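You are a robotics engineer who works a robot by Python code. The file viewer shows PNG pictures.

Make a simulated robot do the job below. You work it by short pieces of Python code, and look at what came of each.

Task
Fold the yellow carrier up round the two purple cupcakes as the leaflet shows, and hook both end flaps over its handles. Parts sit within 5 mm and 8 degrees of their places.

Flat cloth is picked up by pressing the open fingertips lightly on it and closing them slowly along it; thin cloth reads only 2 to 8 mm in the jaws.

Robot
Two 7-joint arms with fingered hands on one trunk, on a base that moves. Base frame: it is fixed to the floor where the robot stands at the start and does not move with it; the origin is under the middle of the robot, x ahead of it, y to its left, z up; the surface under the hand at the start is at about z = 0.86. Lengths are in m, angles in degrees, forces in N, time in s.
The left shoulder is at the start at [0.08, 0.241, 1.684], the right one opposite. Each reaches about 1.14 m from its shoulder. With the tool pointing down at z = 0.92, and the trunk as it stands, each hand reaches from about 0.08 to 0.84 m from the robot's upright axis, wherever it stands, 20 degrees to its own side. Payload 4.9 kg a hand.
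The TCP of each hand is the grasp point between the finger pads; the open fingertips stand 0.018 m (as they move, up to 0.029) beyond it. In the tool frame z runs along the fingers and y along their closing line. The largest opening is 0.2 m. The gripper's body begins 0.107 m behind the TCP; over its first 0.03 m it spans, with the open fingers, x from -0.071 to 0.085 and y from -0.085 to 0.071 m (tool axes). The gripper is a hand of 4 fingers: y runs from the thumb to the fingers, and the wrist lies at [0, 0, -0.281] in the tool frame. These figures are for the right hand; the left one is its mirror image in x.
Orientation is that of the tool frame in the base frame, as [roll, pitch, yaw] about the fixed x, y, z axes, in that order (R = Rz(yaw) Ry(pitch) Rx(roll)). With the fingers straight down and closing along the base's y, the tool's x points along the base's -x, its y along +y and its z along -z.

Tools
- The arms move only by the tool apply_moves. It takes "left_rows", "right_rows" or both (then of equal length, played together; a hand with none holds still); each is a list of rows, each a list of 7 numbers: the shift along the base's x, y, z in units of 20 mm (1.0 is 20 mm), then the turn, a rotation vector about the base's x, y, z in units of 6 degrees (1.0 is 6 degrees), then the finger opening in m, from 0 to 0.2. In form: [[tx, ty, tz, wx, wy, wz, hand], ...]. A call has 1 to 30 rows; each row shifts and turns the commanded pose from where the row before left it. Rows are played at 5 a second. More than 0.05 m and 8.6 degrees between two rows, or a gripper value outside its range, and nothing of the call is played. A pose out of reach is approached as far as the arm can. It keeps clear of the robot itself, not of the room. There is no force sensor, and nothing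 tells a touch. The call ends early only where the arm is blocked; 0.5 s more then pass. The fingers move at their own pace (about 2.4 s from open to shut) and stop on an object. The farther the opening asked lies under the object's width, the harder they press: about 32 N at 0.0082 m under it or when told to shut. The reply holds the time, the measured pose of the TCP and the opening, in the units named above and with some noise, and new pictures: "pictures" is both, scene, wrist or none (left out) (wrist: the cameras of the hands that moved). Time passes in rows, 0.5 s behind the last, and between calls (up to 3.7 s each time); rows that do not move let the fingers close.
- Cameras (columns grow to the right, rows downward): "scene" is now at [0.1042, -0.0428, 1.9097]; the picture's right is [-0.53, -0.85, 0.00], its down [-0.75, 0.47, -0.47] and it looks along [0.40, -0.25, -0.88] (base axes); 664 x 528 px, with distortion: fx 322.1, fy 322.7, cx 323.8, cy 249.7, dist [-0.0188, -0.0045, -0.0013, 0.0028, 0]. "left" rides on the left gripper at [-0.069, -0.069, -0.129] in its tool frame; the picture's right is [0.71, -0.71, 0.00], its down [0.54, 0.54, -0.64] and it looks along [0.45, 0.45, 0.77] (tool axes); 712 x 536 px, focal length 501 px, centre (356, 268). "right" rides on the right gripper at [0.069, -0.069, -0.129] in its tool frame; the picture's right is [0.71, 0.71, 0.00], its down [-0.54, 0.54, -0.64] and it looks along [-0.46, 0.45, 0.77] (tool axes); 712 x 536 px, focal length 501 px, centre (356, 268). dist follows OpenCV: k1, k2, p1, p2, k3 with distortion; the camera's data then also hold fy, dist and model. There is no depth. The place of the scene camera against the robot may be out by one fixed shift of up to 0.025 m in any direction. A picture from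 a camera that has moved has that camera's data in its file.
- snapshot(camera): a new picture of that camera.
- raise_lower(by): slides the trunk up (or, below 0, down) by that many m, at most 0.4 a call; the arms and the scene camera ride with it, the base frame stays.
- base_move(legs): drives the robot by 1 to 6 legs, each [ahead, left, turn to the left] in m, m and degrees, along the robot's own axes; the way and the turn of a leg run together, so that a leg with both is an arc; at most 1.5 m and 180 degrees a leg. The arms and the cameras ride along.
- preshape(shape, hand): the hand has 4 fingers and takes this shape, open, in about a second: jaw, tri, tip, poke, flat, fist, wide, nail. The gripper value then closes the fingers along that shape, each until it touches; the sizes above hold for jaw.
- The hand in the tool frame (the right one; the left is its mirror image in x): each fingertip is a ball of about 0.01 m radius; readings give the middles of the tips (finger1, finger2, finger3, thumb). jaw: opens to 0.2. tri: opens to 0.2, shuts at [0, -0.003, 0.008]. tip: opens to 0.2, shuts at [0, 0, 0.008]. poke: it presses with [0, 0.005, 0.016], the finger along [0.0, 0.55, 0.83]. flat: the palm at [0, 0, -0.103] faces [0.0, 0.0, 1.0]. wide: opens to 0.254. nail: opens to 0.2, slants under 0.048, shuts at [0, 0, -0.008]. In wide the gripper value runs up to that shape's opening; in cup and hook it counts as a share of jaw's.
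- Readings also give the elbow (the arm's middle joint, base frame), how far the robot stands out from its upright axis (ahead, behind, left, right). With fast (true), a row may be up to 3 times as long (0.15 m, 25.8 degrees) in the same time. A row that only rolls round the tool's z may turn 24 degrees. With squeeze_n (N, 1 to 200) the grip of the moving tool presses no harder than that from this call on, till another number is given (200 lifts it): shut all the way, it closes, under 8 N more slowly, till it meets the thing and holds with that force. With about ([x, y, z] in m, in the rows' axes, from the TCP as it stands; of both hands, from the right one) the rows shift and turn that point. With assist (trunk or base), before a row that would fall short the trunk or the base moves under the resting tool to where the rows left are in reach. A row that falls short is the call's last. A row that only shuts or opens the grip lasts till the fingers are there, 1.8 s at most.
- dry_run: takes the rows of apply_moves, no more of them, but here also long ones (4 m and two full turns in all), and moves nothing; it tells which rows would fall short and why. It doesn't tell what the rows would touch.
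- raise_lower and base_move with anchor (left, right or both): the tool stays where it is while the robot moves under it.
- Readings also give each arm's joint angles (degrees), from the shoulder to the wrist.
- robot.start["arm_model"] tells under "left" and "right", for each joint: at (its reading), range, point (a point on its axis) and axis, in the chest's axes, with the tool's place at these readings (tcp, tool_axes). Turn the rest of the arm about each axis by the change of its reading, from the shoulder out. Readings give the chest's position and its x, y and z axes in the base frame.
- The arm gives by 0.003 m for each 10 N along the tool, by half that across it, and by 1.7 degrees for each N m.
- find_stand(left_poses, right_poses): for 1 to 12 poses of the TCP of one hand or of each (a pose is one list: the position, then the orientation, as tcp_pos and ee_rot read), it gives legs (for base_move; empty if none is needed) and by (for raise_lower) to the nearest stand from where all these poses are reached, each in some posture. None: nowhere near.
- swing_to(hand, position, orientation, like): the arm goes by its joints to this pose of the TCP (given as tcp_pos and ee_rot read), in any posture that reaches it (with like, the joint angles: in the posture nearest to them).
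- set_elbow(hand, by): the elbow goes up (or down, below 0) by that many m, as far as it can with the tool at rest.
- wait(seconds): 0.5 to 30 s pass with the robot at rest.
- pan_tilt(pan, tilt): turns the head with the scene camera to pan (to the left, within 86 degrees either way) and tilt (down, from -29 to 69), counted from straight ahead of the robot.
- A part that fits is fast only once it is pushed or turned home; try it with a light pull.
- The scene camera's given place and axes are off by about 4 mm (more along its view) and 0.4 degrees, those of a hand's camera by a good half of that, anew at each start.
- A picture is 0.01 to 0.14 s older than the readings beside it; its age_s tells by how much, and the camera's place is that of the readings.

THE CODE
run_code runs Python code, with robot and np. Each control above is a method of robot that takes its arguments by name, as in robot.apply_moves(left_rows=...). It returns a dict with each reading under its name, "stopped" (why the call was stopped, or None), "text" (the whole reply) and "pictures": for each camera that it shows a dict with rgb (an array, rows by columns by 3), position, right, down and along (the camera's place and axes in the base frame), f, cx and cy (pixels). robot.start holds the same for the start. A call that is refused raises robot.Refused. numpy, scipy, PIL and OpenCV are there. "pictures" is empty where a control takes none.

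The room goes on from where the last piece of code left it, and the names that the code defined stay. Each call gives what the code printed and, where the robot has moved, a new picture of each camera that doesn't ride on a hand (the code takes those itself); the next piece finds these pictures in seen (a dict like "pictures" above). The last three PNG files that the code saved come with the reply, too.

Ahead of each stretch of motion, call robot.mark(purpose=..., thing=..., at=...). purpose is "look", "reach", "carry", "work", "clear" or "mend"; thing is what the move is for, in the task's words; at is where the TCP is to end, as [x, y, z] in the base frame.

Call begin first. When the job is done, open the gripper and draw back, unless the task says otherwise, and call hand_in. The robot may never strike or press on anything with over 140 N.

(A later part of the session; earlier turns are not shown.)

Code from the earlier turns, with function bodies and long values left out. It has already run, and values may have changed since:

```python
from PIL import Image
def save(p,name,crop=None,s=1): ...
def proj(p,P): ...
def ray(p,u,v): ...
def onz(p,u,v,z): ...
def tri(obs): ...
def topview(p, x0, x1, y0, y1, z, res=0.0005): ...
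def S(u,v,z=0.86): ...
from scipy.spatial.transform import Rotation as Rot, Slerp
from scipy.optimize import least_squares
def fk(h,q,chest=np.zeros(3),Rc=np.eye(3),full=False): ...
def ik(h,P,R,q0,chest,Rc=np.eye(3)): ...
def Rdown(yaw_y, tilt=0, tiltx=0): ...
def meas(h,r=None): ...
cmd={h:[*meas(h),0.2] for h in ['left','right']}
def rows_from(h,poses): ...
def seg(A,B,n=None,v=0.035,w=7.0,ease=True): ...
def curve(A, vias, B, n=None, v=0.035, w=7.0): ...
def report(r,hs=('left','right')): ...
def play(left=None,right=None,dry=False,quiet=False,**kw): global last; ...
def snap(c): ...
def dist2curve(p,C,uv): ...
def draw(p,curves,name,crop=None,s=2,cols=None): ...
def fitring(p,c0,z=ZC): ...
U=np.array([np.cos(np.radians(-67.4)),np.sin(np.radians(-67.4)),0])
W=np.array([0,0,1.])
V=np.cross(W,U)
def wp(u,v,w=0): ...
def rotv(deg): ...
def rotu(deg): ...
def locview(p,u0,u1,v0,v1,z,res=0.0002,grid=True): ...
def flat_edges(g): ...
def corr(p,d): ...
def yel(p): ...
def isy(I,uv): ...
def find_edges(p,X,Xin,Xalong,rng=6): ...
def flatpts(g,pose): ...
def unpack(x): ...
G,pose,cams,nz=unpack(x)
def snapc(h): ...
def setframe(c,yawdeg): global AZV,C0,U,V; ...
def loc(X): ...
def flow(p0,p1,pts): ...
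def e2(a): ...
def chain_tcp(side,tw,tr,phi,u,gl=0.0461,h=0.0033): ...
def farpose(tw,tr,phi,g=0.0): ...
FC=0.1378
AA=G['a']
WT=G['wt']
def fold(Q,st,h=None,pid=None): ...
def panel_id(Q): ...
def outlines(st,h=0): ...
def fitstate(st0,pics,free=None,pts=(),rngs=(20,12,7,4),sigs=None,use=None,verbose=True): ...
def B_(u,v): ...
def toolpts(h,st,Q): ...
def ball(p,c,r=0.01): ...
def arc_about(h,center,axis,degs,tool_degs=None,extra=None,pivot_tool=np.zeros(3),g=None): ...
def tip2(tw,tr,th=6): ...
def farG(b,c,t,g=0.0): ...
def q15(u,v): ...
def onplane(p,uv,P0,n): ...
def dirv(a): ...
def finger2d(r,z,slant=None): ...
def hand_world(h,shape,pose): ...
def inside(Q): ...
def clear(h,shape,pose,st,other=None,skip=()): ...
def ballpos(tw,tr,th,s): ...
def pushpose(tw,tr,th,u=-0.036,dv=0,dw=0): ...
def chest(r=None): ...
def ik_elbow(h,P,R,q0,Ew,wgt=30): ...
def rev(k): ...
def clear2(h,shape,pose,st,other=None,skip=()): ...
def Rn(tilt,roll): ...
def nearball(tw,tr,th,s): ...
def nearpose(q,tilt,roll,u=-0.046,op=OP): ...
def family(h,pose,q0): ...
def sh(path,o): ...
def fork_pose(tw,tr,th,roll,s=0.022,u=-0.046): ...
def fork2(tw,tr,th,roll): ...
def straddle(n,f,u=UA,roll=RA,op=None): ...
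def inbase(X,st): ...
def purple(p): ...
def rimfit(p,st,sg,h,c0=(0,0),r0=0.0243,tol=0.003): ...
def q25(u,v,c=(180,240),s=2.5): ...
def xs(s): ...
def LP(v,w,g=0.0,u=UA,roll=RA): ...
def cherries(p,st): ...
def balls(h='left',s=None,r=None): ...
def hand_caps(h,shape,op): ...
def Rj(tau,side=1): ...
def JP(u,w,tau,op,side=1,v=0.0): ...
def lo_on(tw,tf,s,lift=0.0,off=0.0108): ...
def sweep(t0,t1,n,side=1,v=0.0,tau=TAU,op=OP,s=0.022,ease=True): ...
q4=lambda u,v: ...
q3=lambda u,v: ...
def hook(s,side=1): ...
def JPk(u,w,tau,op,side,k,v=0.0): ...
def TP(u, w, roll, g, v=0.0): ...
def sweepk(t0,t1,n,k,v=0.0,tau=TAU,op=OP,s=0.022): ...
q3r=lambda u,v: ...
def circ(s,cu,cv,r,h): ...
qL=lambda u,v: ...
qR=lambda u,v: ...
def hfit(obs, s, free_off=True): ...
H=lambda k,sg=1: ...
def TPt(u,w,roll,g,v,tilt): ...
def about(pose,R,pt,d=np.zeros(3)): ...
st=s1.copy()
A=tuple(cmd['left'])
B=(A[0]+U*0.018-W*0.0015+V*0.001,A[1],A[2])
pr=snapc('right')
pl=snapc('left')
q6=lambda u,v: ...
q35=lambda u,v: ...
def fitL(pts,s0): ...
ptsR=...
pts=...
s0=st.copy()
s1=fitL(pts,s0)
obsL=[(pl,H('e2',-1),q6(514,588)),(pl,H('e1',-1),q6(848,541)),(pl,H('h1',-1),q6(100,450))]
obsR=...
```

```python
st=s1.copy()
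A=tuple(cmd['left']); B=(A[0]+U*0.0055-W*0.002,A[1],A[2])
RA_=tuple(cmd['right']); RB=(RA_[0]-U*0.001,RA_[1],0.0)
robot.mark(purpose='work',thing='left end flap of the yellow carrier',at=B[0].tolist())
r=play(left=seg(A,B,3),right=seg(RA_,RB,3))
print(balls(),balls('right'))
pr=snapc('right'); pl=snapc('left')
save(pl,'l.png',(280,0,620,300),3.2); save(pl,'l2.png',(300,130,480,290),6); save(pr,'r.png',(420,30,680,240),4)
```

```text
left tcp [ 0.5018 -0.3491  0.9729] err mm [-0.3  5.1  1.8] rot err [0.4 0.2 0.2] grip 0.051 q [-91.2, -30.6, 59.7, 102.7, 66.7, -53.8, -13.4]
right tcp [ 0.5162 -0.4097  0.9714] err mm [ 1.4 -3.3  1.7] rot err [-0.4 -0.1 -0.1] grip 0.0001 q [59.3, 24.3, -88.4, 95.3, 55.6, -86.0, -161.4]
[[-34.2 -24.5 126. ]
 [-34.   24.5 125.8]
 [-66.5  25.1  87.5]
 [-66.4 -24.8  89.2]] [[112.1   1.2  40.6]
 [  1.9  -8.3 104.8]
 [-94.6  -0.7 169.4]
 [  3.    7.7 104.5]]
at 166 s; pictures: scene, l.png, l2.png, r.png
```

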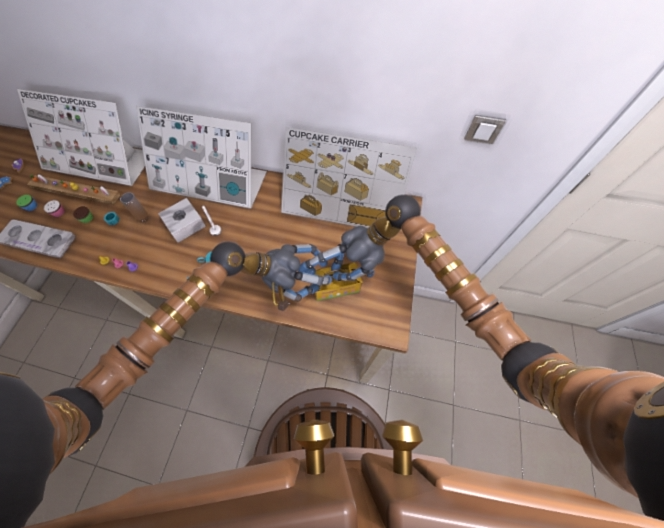

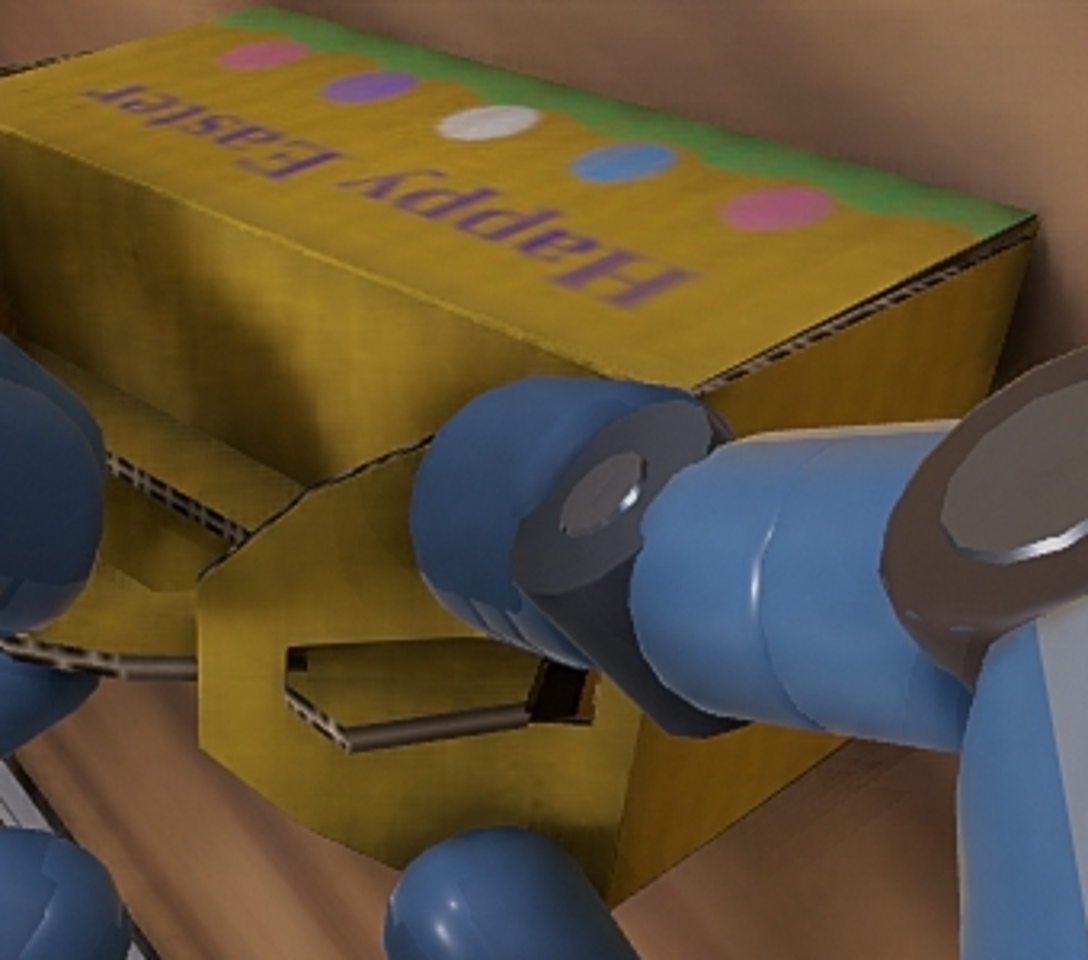

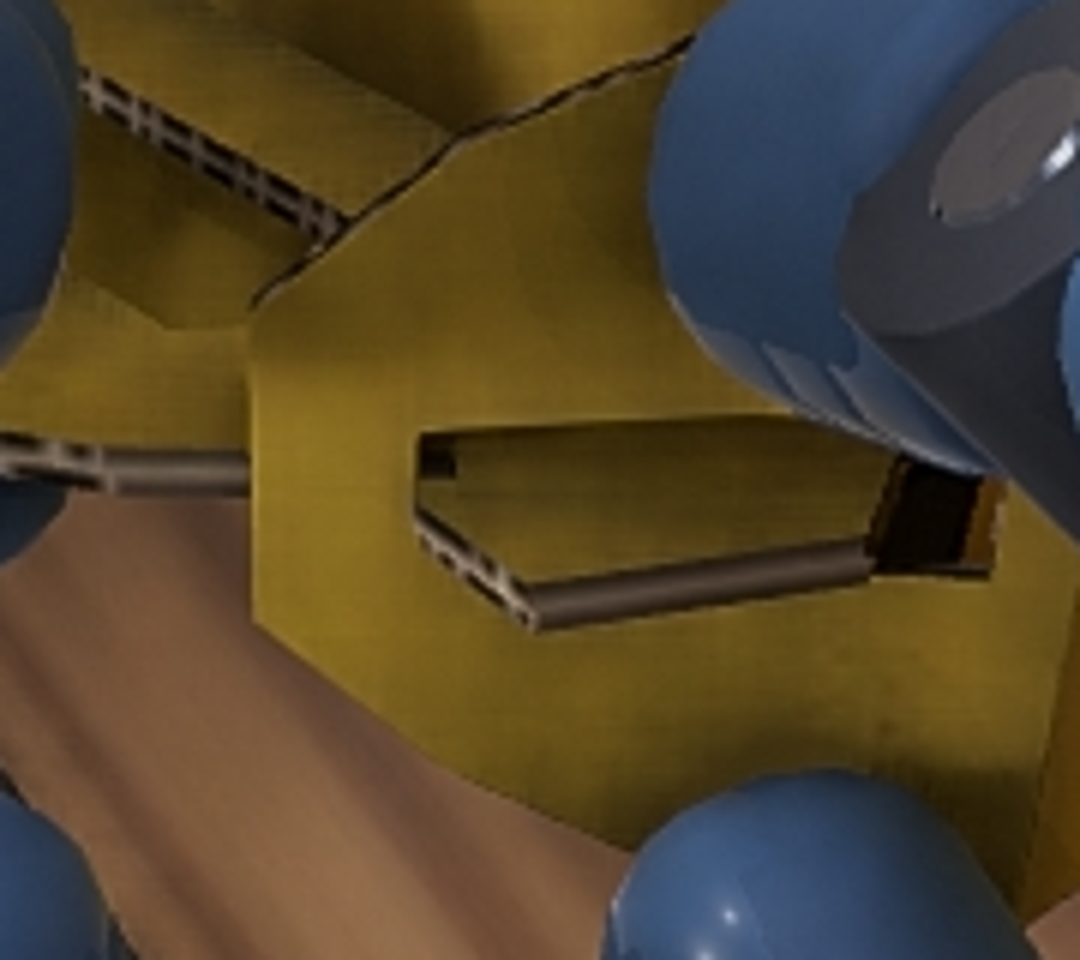

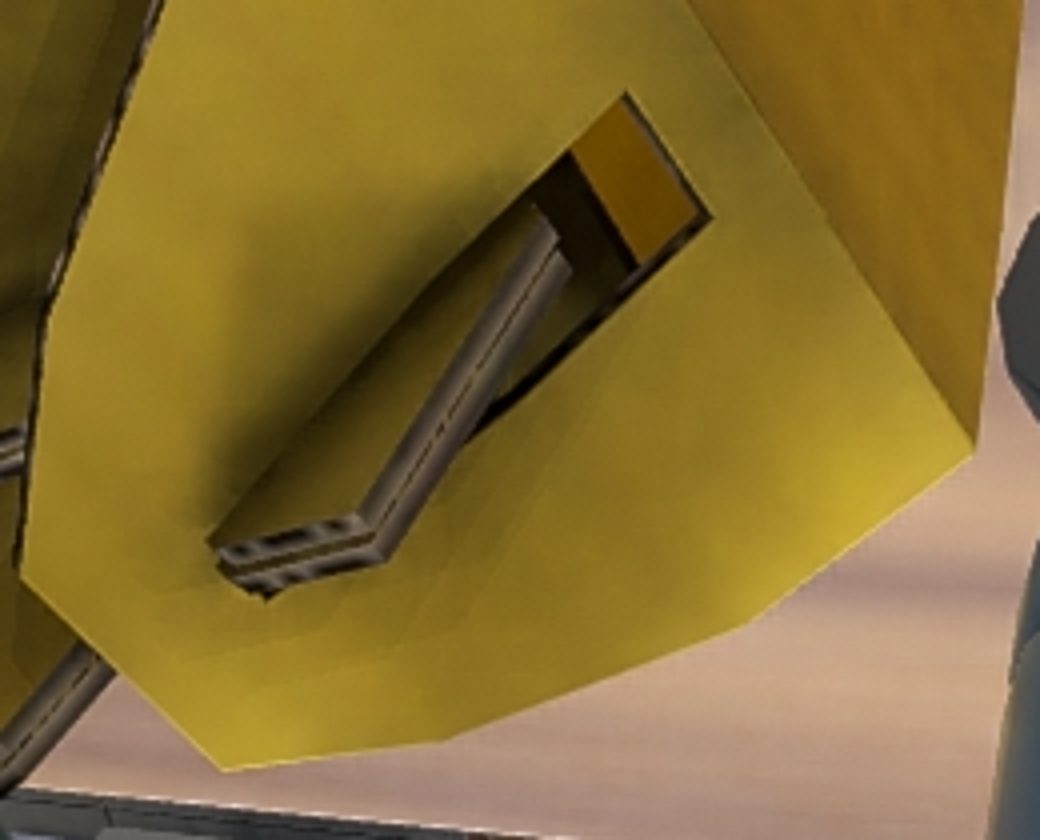

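```python
pr=snapc('right'); pl=snapc('left')
q32=lambda u,v:q25(u,v,(280,0),3.2); qr4=lambda u,v:q25(u,v,(420,30),4)
ptsR=[(pr,(G['s1u'],G['s1v']),qr4(626,92)),(pr,(G['s1u'],-G['s1v']),qr4(712,215)),(pr,(G['s3u'],G['s3v']),qr4(207,540)),(pr,(G['f3u'],G['f3v']),qr4(20,575)),(pr,(G['f3u'],-G['f3v']),qr4(222,768)),(pr,(G['f1u'],-G['f1v']),qr4(748,622)),(pr,(FC,-G['ew']),qr4(973,455))]
pts=[(pl,(-G['f3u'],-G['f3v']),q6(252,305)),(pl,(-G['f3u'],G['f3v']),q6(254,618)),(pl,(-G['s3u'],-G['s3v']),q6(420,433)),(pl,(-G['s1u'],G['s1v']),q6(988,577)),(pl,(-G['f2u'],-G['f2v']),q6(458,142)),(pl,(-FC,G['ew']),q32(610,910)),(pl,(-AA,-G['bv']),q32(1035,215)),(pl,(AA,-G['bv']),q32(270,6))]+ptsR
s0=st.copy(); s0[14:16]=[88,44]
s1=fitL(pts,s0)
obsL=[(pl,H('e2',-1),q6(534,610)),(pl,H('e1',-1),q6(868,558)),(pl,H('h1',-1),q6(108,472))]
obsR=[(pr,H('e2'),qr4(372,538)),(pr,H('e3'),qr4(232,572)),(pr,H('e1'),qr4(557,245))]; print(hfit(obsR,s1),hfit(obsL,s1)); print(balls(s=s1)); hook(s1); hook(s1,-1)
# where the barb and notch are, judged from the left ear's own corners
def earfit(obs,s):
    x,_=hfit(obs,s); R=Rot.from_euler('ZXY',s[3:6],degrees=True).as_matrix(); x=x/[1000,1000,1]
    return lambda q,dv=0:s[:3]+R@np.array([q[0],x[0]+dv+q[1]*np.sin(np.radians(x[2])),x[1]+q[1]*np.cos(np.radians(x[2]))])
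F=earfit(obsL,s1); ear=np.array([F(H(k,-1),-0.0016) for k in ('e1','e2','e3','n','h1')])
draw(pl,[ear]+outlines(s1)[:0],'l.png',(335,180,405,250),14); print(loc(s1[:3]))
```

```text
{'x': 0.515, 'y': -0.4059, 'z': 0.8603, 'yaw': -77.0, 'roll': 0.0, 'pitch': 0.0, 'Fw': 87.8, 'Fr': 97.3, 'Fh': -92.0, 'Nw': 93.6, 'Nr': 95.0, 'Nh': -102.5, 'Rw': 86.8, 'Rf': 48.3, 'Lw': 88.1, 'Lf': 45.4} [67, 59] 0.33
[[-0.1, 0.6], [0.6, -0.2], [1.4, -1.3], [0.6, -1.3], [0.5, -0.0], [-3.8, -0.3], [0.5, 0.5], [-0.8, 0.7], [-0.6, -1.9], [0.2, 0.0], [0.3, -2.6], [-0.9, -0.3], [-0.7, 0.2], [-1.0, 0.7], [-0.6, 0.8]]
(array([ 2.6, 59.4, -2.7]), array([ 0.4, -0.1, -1.3,  1. ,  1.2, -0.9])) (array([ 3.7, 60.3, -2.8]), array([-0.1, -0.1,  0.8,  0.2, -0.5,  0.1]))
[[-36.3 -24.5 125.9]
 [-35.9  24.5 125.7]
 [-68.4  25.3  87.4]
 [-68.5 -24.6  89.1]]
hinge [74.  66.8] slot lo [70.7 70.1] slot end [46.2 94.5] tip [ 38.8 101.9]
  barb [46.5 99.9] notch [44.3 94.3] h1 [ 31.  111.3]
  barb [46.5 97.7] notch [44.3 92.1] h1 [ 31.  109.1]
hinge [-72.4  66.9] slot lo [-69.2  70.2] slot end [-45.3  95.3] tip [-38.2 102.9]
  barb [-46.5  99.9] notch [-44.3  94.3] h1 [-31.  111.3]
  barb [-46.5  97.7] notch [-44.3  92.1] h1 [-31.  109.1]
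[ 0.0033  0.0031 -0.0001]
at 166 s; pictures: l.png
```

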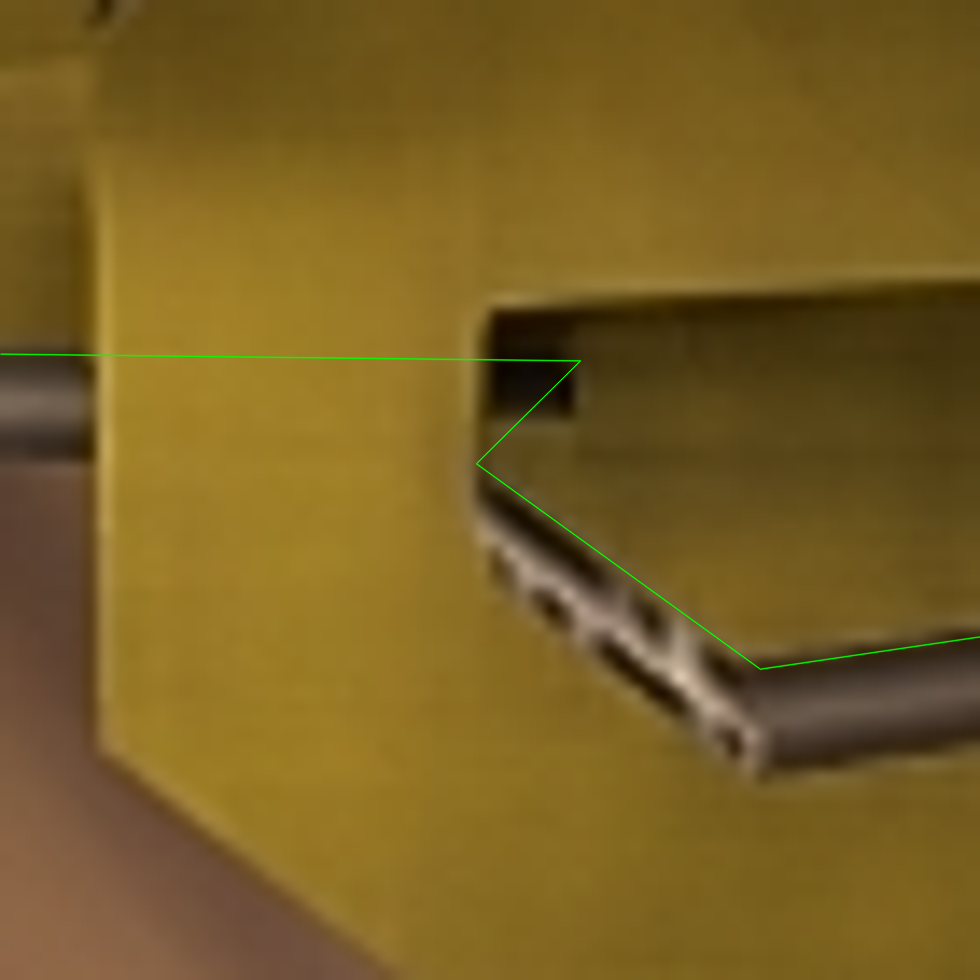

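```python
st=s1.copy()
im=Image.fromarray(pl['rgb']).crop((305,190,405,245)).resize((1200,660),Image.LANCZOS); a=np.array(im).astype(float); a=255*(a/255)**0.55; Image.fromarray(a.astype(np.uint8)).save('l.png')
im=Image.fromarray(pr['rgb']).crop((460,140,540,195)).resize((1120,770),Image.LANCZOS); a=np.array(im).astype(float); a=255*(a/255)**0.6; Image.fromarray(a.astype(np.uint8)).save('r.png')
x,_=hfit(obsL,st); x=x/[1000,1000,1]; Rb=Rot.from_euler('ZXY',st[3:6],degrees=True).as_matrix()
def onhandle(p,px,x,dv):
    t=np.radians(x[2]); o=st[:3]+Rb@np.array([0,x[0]+dv,x[1]]); ev=Rb@np.array([0,np.sin(t),np.cos(t)]); eu=Rb[:,0]
    f=lambda q:proj(p,(o+q[0]*eu+q[1]*ev)[None])[0]-px
    return (least_squares(f,[0,0.03],x_scale=0.001).x*1000).round(1)
for nm,px in (('h1',(105,450)),('slope at tip',(250,453)),('slit bottom in',(457,453)),('slit bottom out',(456,479)),('barb under tip',(420,479)),('barb out',(418,508)),('e2',(527,588)),('e1',(868,537))): print(nm,onhandle(pl,q6(*px),x,-0.0016))
print(loc(pl['position']),loc(pr['position']))
```

```text
h1 [-31.   48.5]
slope at tip [-36.5  41.7]
slit bottom in [-44.1  31.5]
slit bottom out [-46.3  33.6]
barb under tip [-45.   35.3]
barb out [-47.4  37.6]
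e2 [-57.7  38.3]
e1 [-65.9  18.3]
[-0.155  -0.0968  0.1984] [0.1308 0.0749 0.1799]
at 166 s; pictures: l.png, r.png
```

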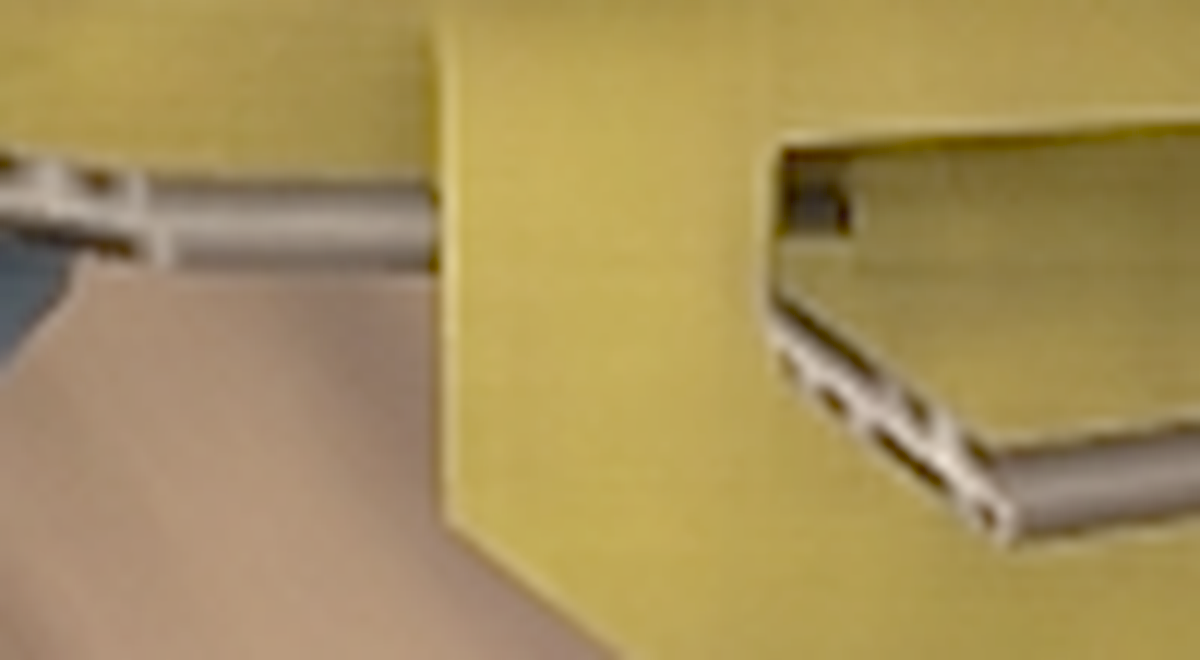

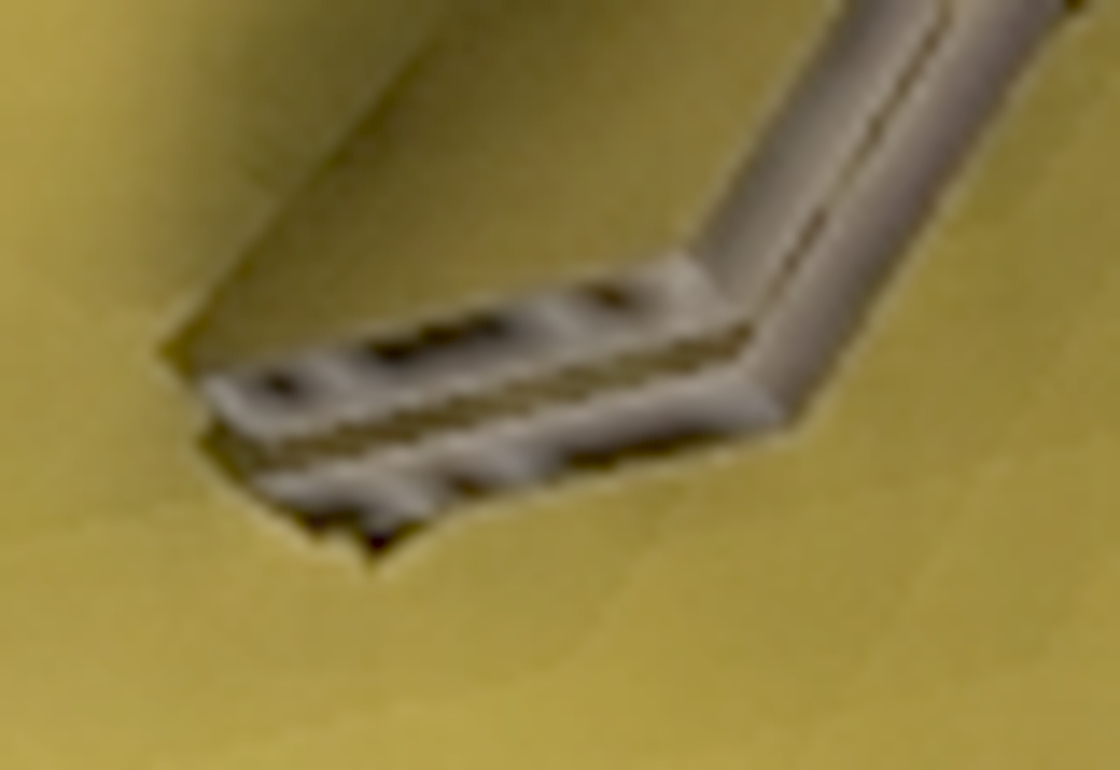

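```python
RA_=tuple(cmd['right']); RB=(RA_[0]+W*0.003,RA_[1],0.0)
robot.mark(purpose='work',thing='handles of the yellow carrier',at=RB[0].tolist())
r=play(right=seg(RA_,RB,3))
print(balls(),balls('right'))
def zoom(p,crop,s,name,g=0.6):
    im=Image.fromarray(p['rgb']).crop(crop); im=im.resize((im.width*s,im.height*s),Image.LANCZOS); Image.fromarray((255*(np.array(im)/255.)**g).astype(np.uint8)).save(name)
pr=snapc('right'); pl=snapc('left')
zoom(pl,(305,190,405,245),12,'l.png',0.55); zoom(pr,(460,140,540,195),14,'r.png'); save(pl,'l2.png',(280,0,620,300),3.2)
```

```text
right tcp [ 0.5158 -0.4097  0.973 ] err mm [ 1.  -3.3  0.3] rot err [-0.6 -0.  -0.1] grip 0.0001 q [59.4, 24.3, -88.5, 95.6, 55.5, -86.1, -161.2]
[[-35.6 -25.2 126.6]
 [-35.3  23.8 126.4]
 [-69.   23.6  88.4]
 [-67.7 -26.3  88.9]] [[110.3   0.1  42.5]
 [  0.8  -7.8 105.4]
 [-96.9  -0.6 170.6]
 [  0.3   8.6 107.5]]
at 167 s; pictures: scene, l.png, r.png, l2.png
```

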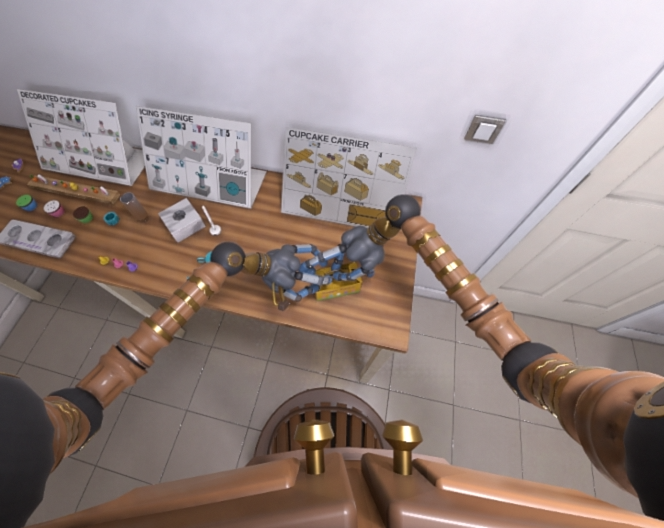

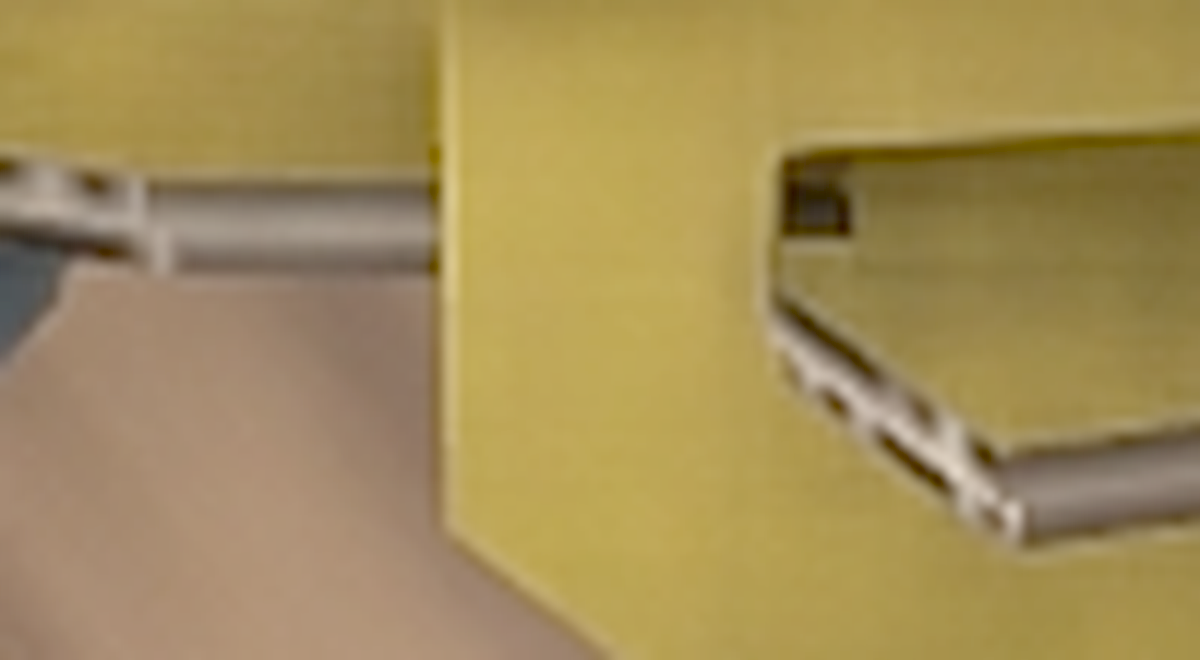

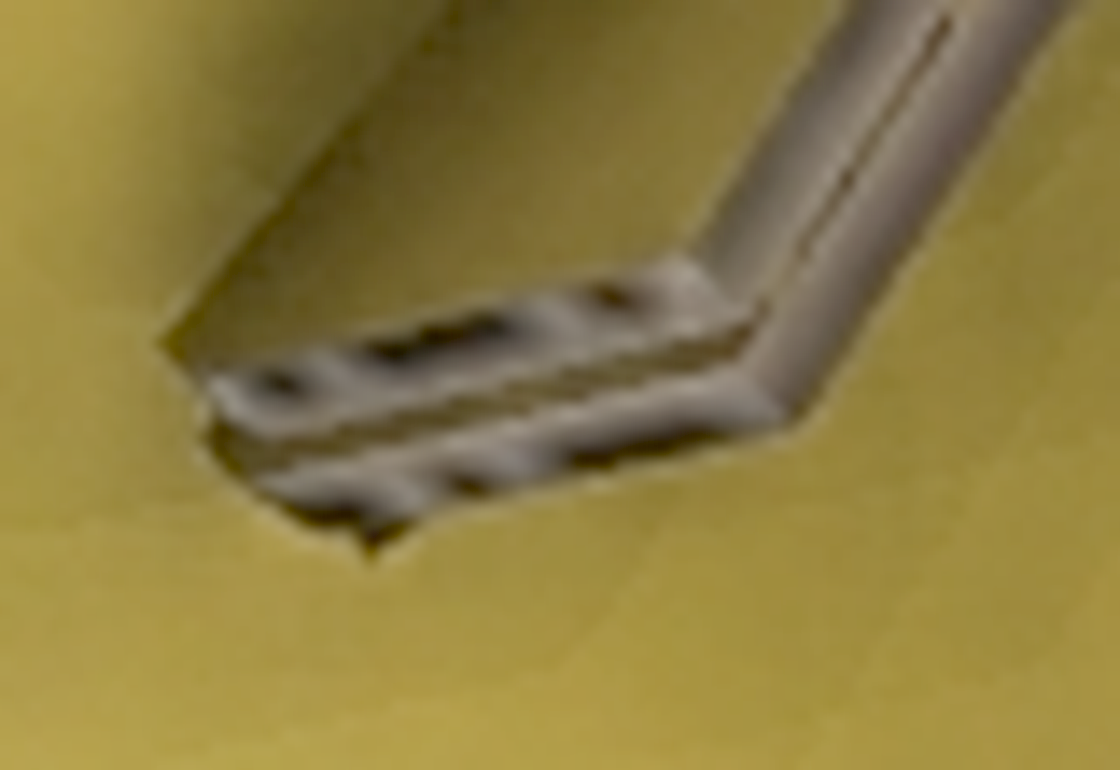

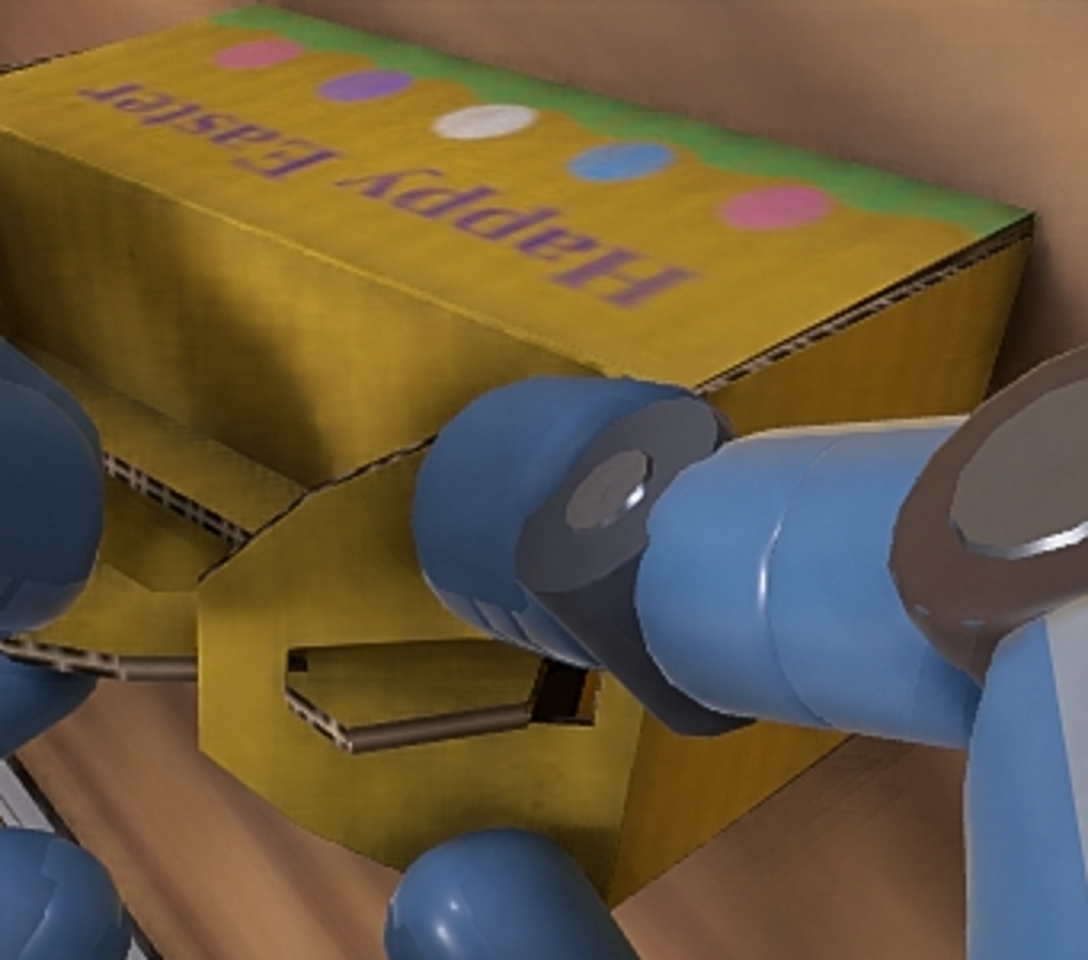

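```python
A=tuple(cmd['left']); B=(A[0]-U*0.0065+W*0.0015,A[1],A[2])
RA_=tuple(cmd['right']); R1=(RA_[0]-W*0.002+U*0.001,RA_[1],0.0); pin=R1[0]+R1[1][:,2]*0.008
R2=about(R1,rotu(-3.8),pin,-V*0.001)
robot.mark(purpose='work',thing='handles of the yellow carrier',at=R2[0].tolist())
r=play(left=seg(A,B,3),right=seg(RA_,R1,3)+seg(R1,R2,3))
print(balls(),balls('right'))
pr=snapc('right'); pl=snapc('left')
zoom(pl,(300,180,420,250),10,'l.png',0.55); save(pr,'r.png',None,1.5); save(pl,'l2.png',(240,0,620,300),3)
```

```text
left tcp [ 0.4994 -0.3459  0.9731] err mm [-1.2  2.   0.5] rot err [-0.2  0.1  0.2] grip 0.0524 q [-90.4, -30.9, 59.1, 102.7, 67.7, -53.4, -14.4]
right tcp [ 0.514  -0.4088  0.9716] err mm [-0.5 -1.3  0.9] rot err [ 0.  -0.2 -0.3] grip 0.0001 q [55.8, 25.5, -86.1, 93.3, 58.0, -87.5, -159.4]
[[-40.  -26.1 126.3]
 [-39.7  22.9 126.2]
 [-71.9  24.2  89.1]
 [-71.9 -27.1  88.3]] [[108.3  -6.   40.1]
 [ -1.7 -10.2 104.6]
 [-97.6   1.6 170.1]
 [ -1.    6.7 105.6]]
at 168 s; pictures: scene, l.png, r.png, l2.png
```

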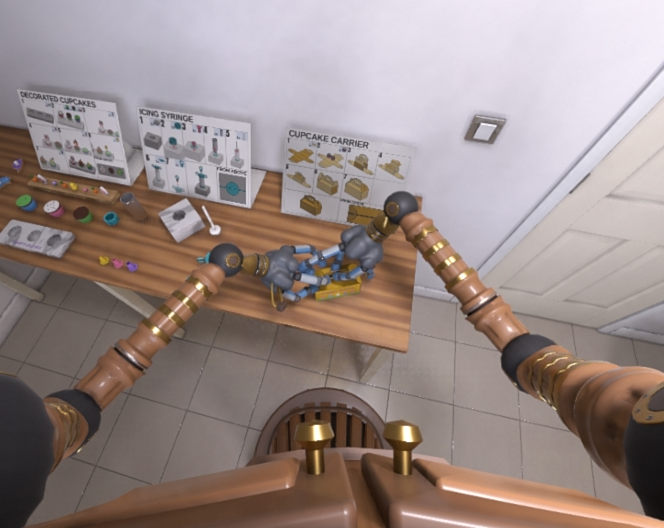

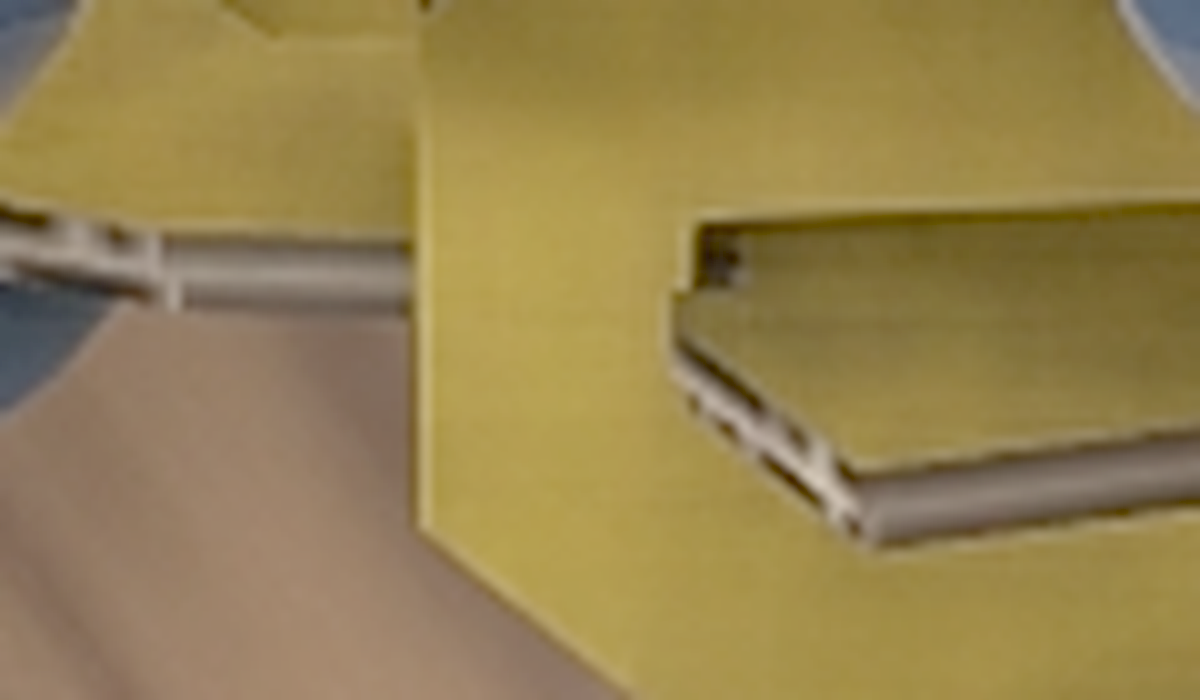

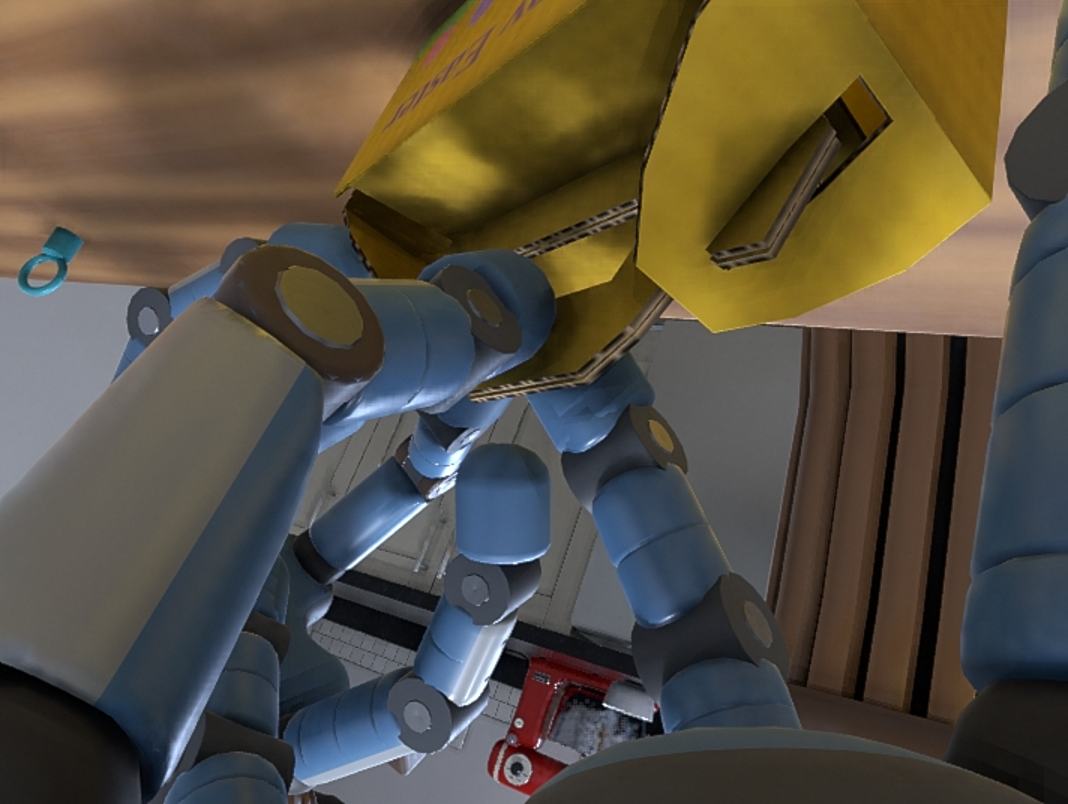

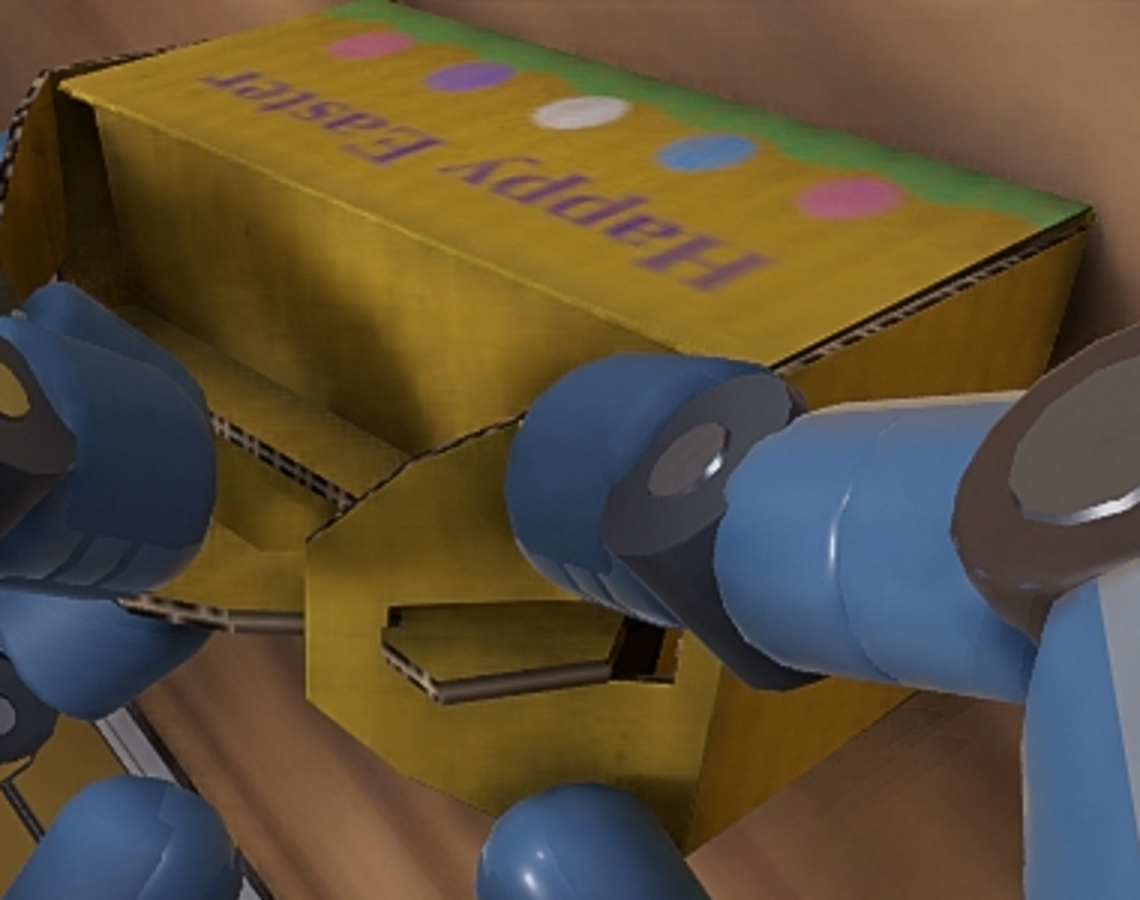

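```python
pr=snapc('right'); pl=snapc('left')
qa=lambda u,v:q25(u,v,(300,180),10); qb=lambda u,v:q25(u,v,(240,0),3)
ptsR=[(pr,(G['s1u'],G['s1v']),q15(860,76)),(pr,(G['s1u'],-G['s1v']),q15(890,121)),(pr,(G['s3u'],G['s3v']),q15(707,249)),(pr,(G['f3u'],G['f3v']),q15(638,263)),(pr,(G['f3u'],-G['f3v']),q15(713,331)),(pr,(G['f1u'],-G['f1v']),q15(906,270)),(pr,(FC,-G['ew']),q15(991,199)),(pr,(-AA,WT),q15(336,195))]
pts=[(pl,(-G['f3u'],-G['f3v']),qb(307,540)),(pl,(-G['f3u'],G['f3v']),qb(307,696)),(pl,(-G['s3u'],-G['s3v']),qb(388,606)),(pl,(-G['s1u'],G['s1v']),qb(672,682)),(pl,(-G['f2u'],-G['f2v']),qb(410,461)),(pl,(-FC,G['ew']),qb(686,853)),(pl,(-AA,-G['bv']),qb(1090,206)),(pl,(AA,-WT),qb(62,87)),(pl,(FC,-G['ew']),qb(47,72)),(pl,(G['ru'],-WT),qb(96,106))]+ptsR
s1=fitstate(st,[pl,pr],free=['x','y','z','yaw','roll','pitch','Fw','Nw','Rw','Rf','Lw','Lf'],pts=pts,rngs=(1,3,3),sigs={'z':0.002,'Fw':3,'Nw':3,'Rw':3,'Rf':3},use=[0,1,4,7,8,9,10])
obsL=[(pl,H('e2',-1),qa(868,514)),(pl,H('e1',-1),qb(610,668)),(pl,H('h1',-1),qa(165,270)),(pl,H('h2',-1),qb(121,604))]
obsR=[(pr,H('e2'),q15(769,251)),(pr,H('e3'),q15(718,261)),(pr,H('e1'),q15(838,137)),(pr,H('h2'),q15(583,377)),(pr,H('h2',-1),q15(473,396))]; print(hfit(obsR,s1),hfit(obsL,s1)); print(balls('right',s1)); hook(s1); hook(s1,-1); print(loc(s1[:3]))
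draw(pl,outlines(s1),'l.png',(240,0,620,300),3); zoom(pl,(240,5,320,65),12,'l2.png'); zoom(pr,(205,100,305,190),10,'r.png')
```

```text
{'x': 0.5131, 'y': -0.405, 'z': 0.8603, 'yaw': -77.7, 'roll': 0.1, 'pitch': -0.2, 'Fw': 87.7, 'Fr': 97.3, 'Fh': -92.0, 'Nw': 93.5, 'Nr': 95.0, 'Nh': -102.5, 'Rw': 87.0, 'Rf': 47.5, 'Lw': 87.6, 'Lf': 46.7} [73, 55] 0.39
[[-0.4, 0.9], [0.1, -0.2], [1.8, -1.2], [0.5, -1.1], [0.3, 0.3], [-3.2, 0.8], [0.5, 1.3], [0.1, 0.3], [-1.0, -0.7], [0.0, -1.3], [-1.7, -1.9], [0.8, -1.0], [-0.4, -3.0], [-1.5, 0.9], [-0.4, -0.1], [-0.9, -1.1], [-2.6, 2.9], [-1.1, 0.6]]
(array([ 1.5, 59.6, -1.7]), array([ 1.2, -0.8, -1.6,  1.2,  0.7, -0.5,  0.3, -0.2, -0.4,  0.4])) (array([ 3. , 60.5, -2.3]), array([-0.1, -0.3, -0.2,  0. , -0.8,  0.6,  1. , -0.3]))
[[109.8  -3.   39.8]
 [  0.1  -8.5 104.7]
 [-95.6   2.3 170.6]
 [  0.6   8.5 105.6]]
hinge [73.7 66.8] slot lo [70.4 70.1] slot end [46.1 94.8] tip [ 38.8 102.2]
  barb [ 46.5 100. ] notch [44.3 94.4] h1 [ 31.  111.4]
  barb [46.5 97.8] notch [44.3 92.2] h1 [ 31.  109.2]
hinge [-73.   66.9] slot lo [-69.7  70.2] slot end [-45.6  94.9] tip [-38.3 102.4]
  barb [-46.5 100. ] notch [-44.3  94.4] h1 [-31.  111.4]
  barb [-46.5  97.8] notch [-44.3  92.2] h1 [-31.  109.2]
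[ 0.002   0.0015 -0.0001]
at 168 s; pictures: l.png, l2.png, r.png
```

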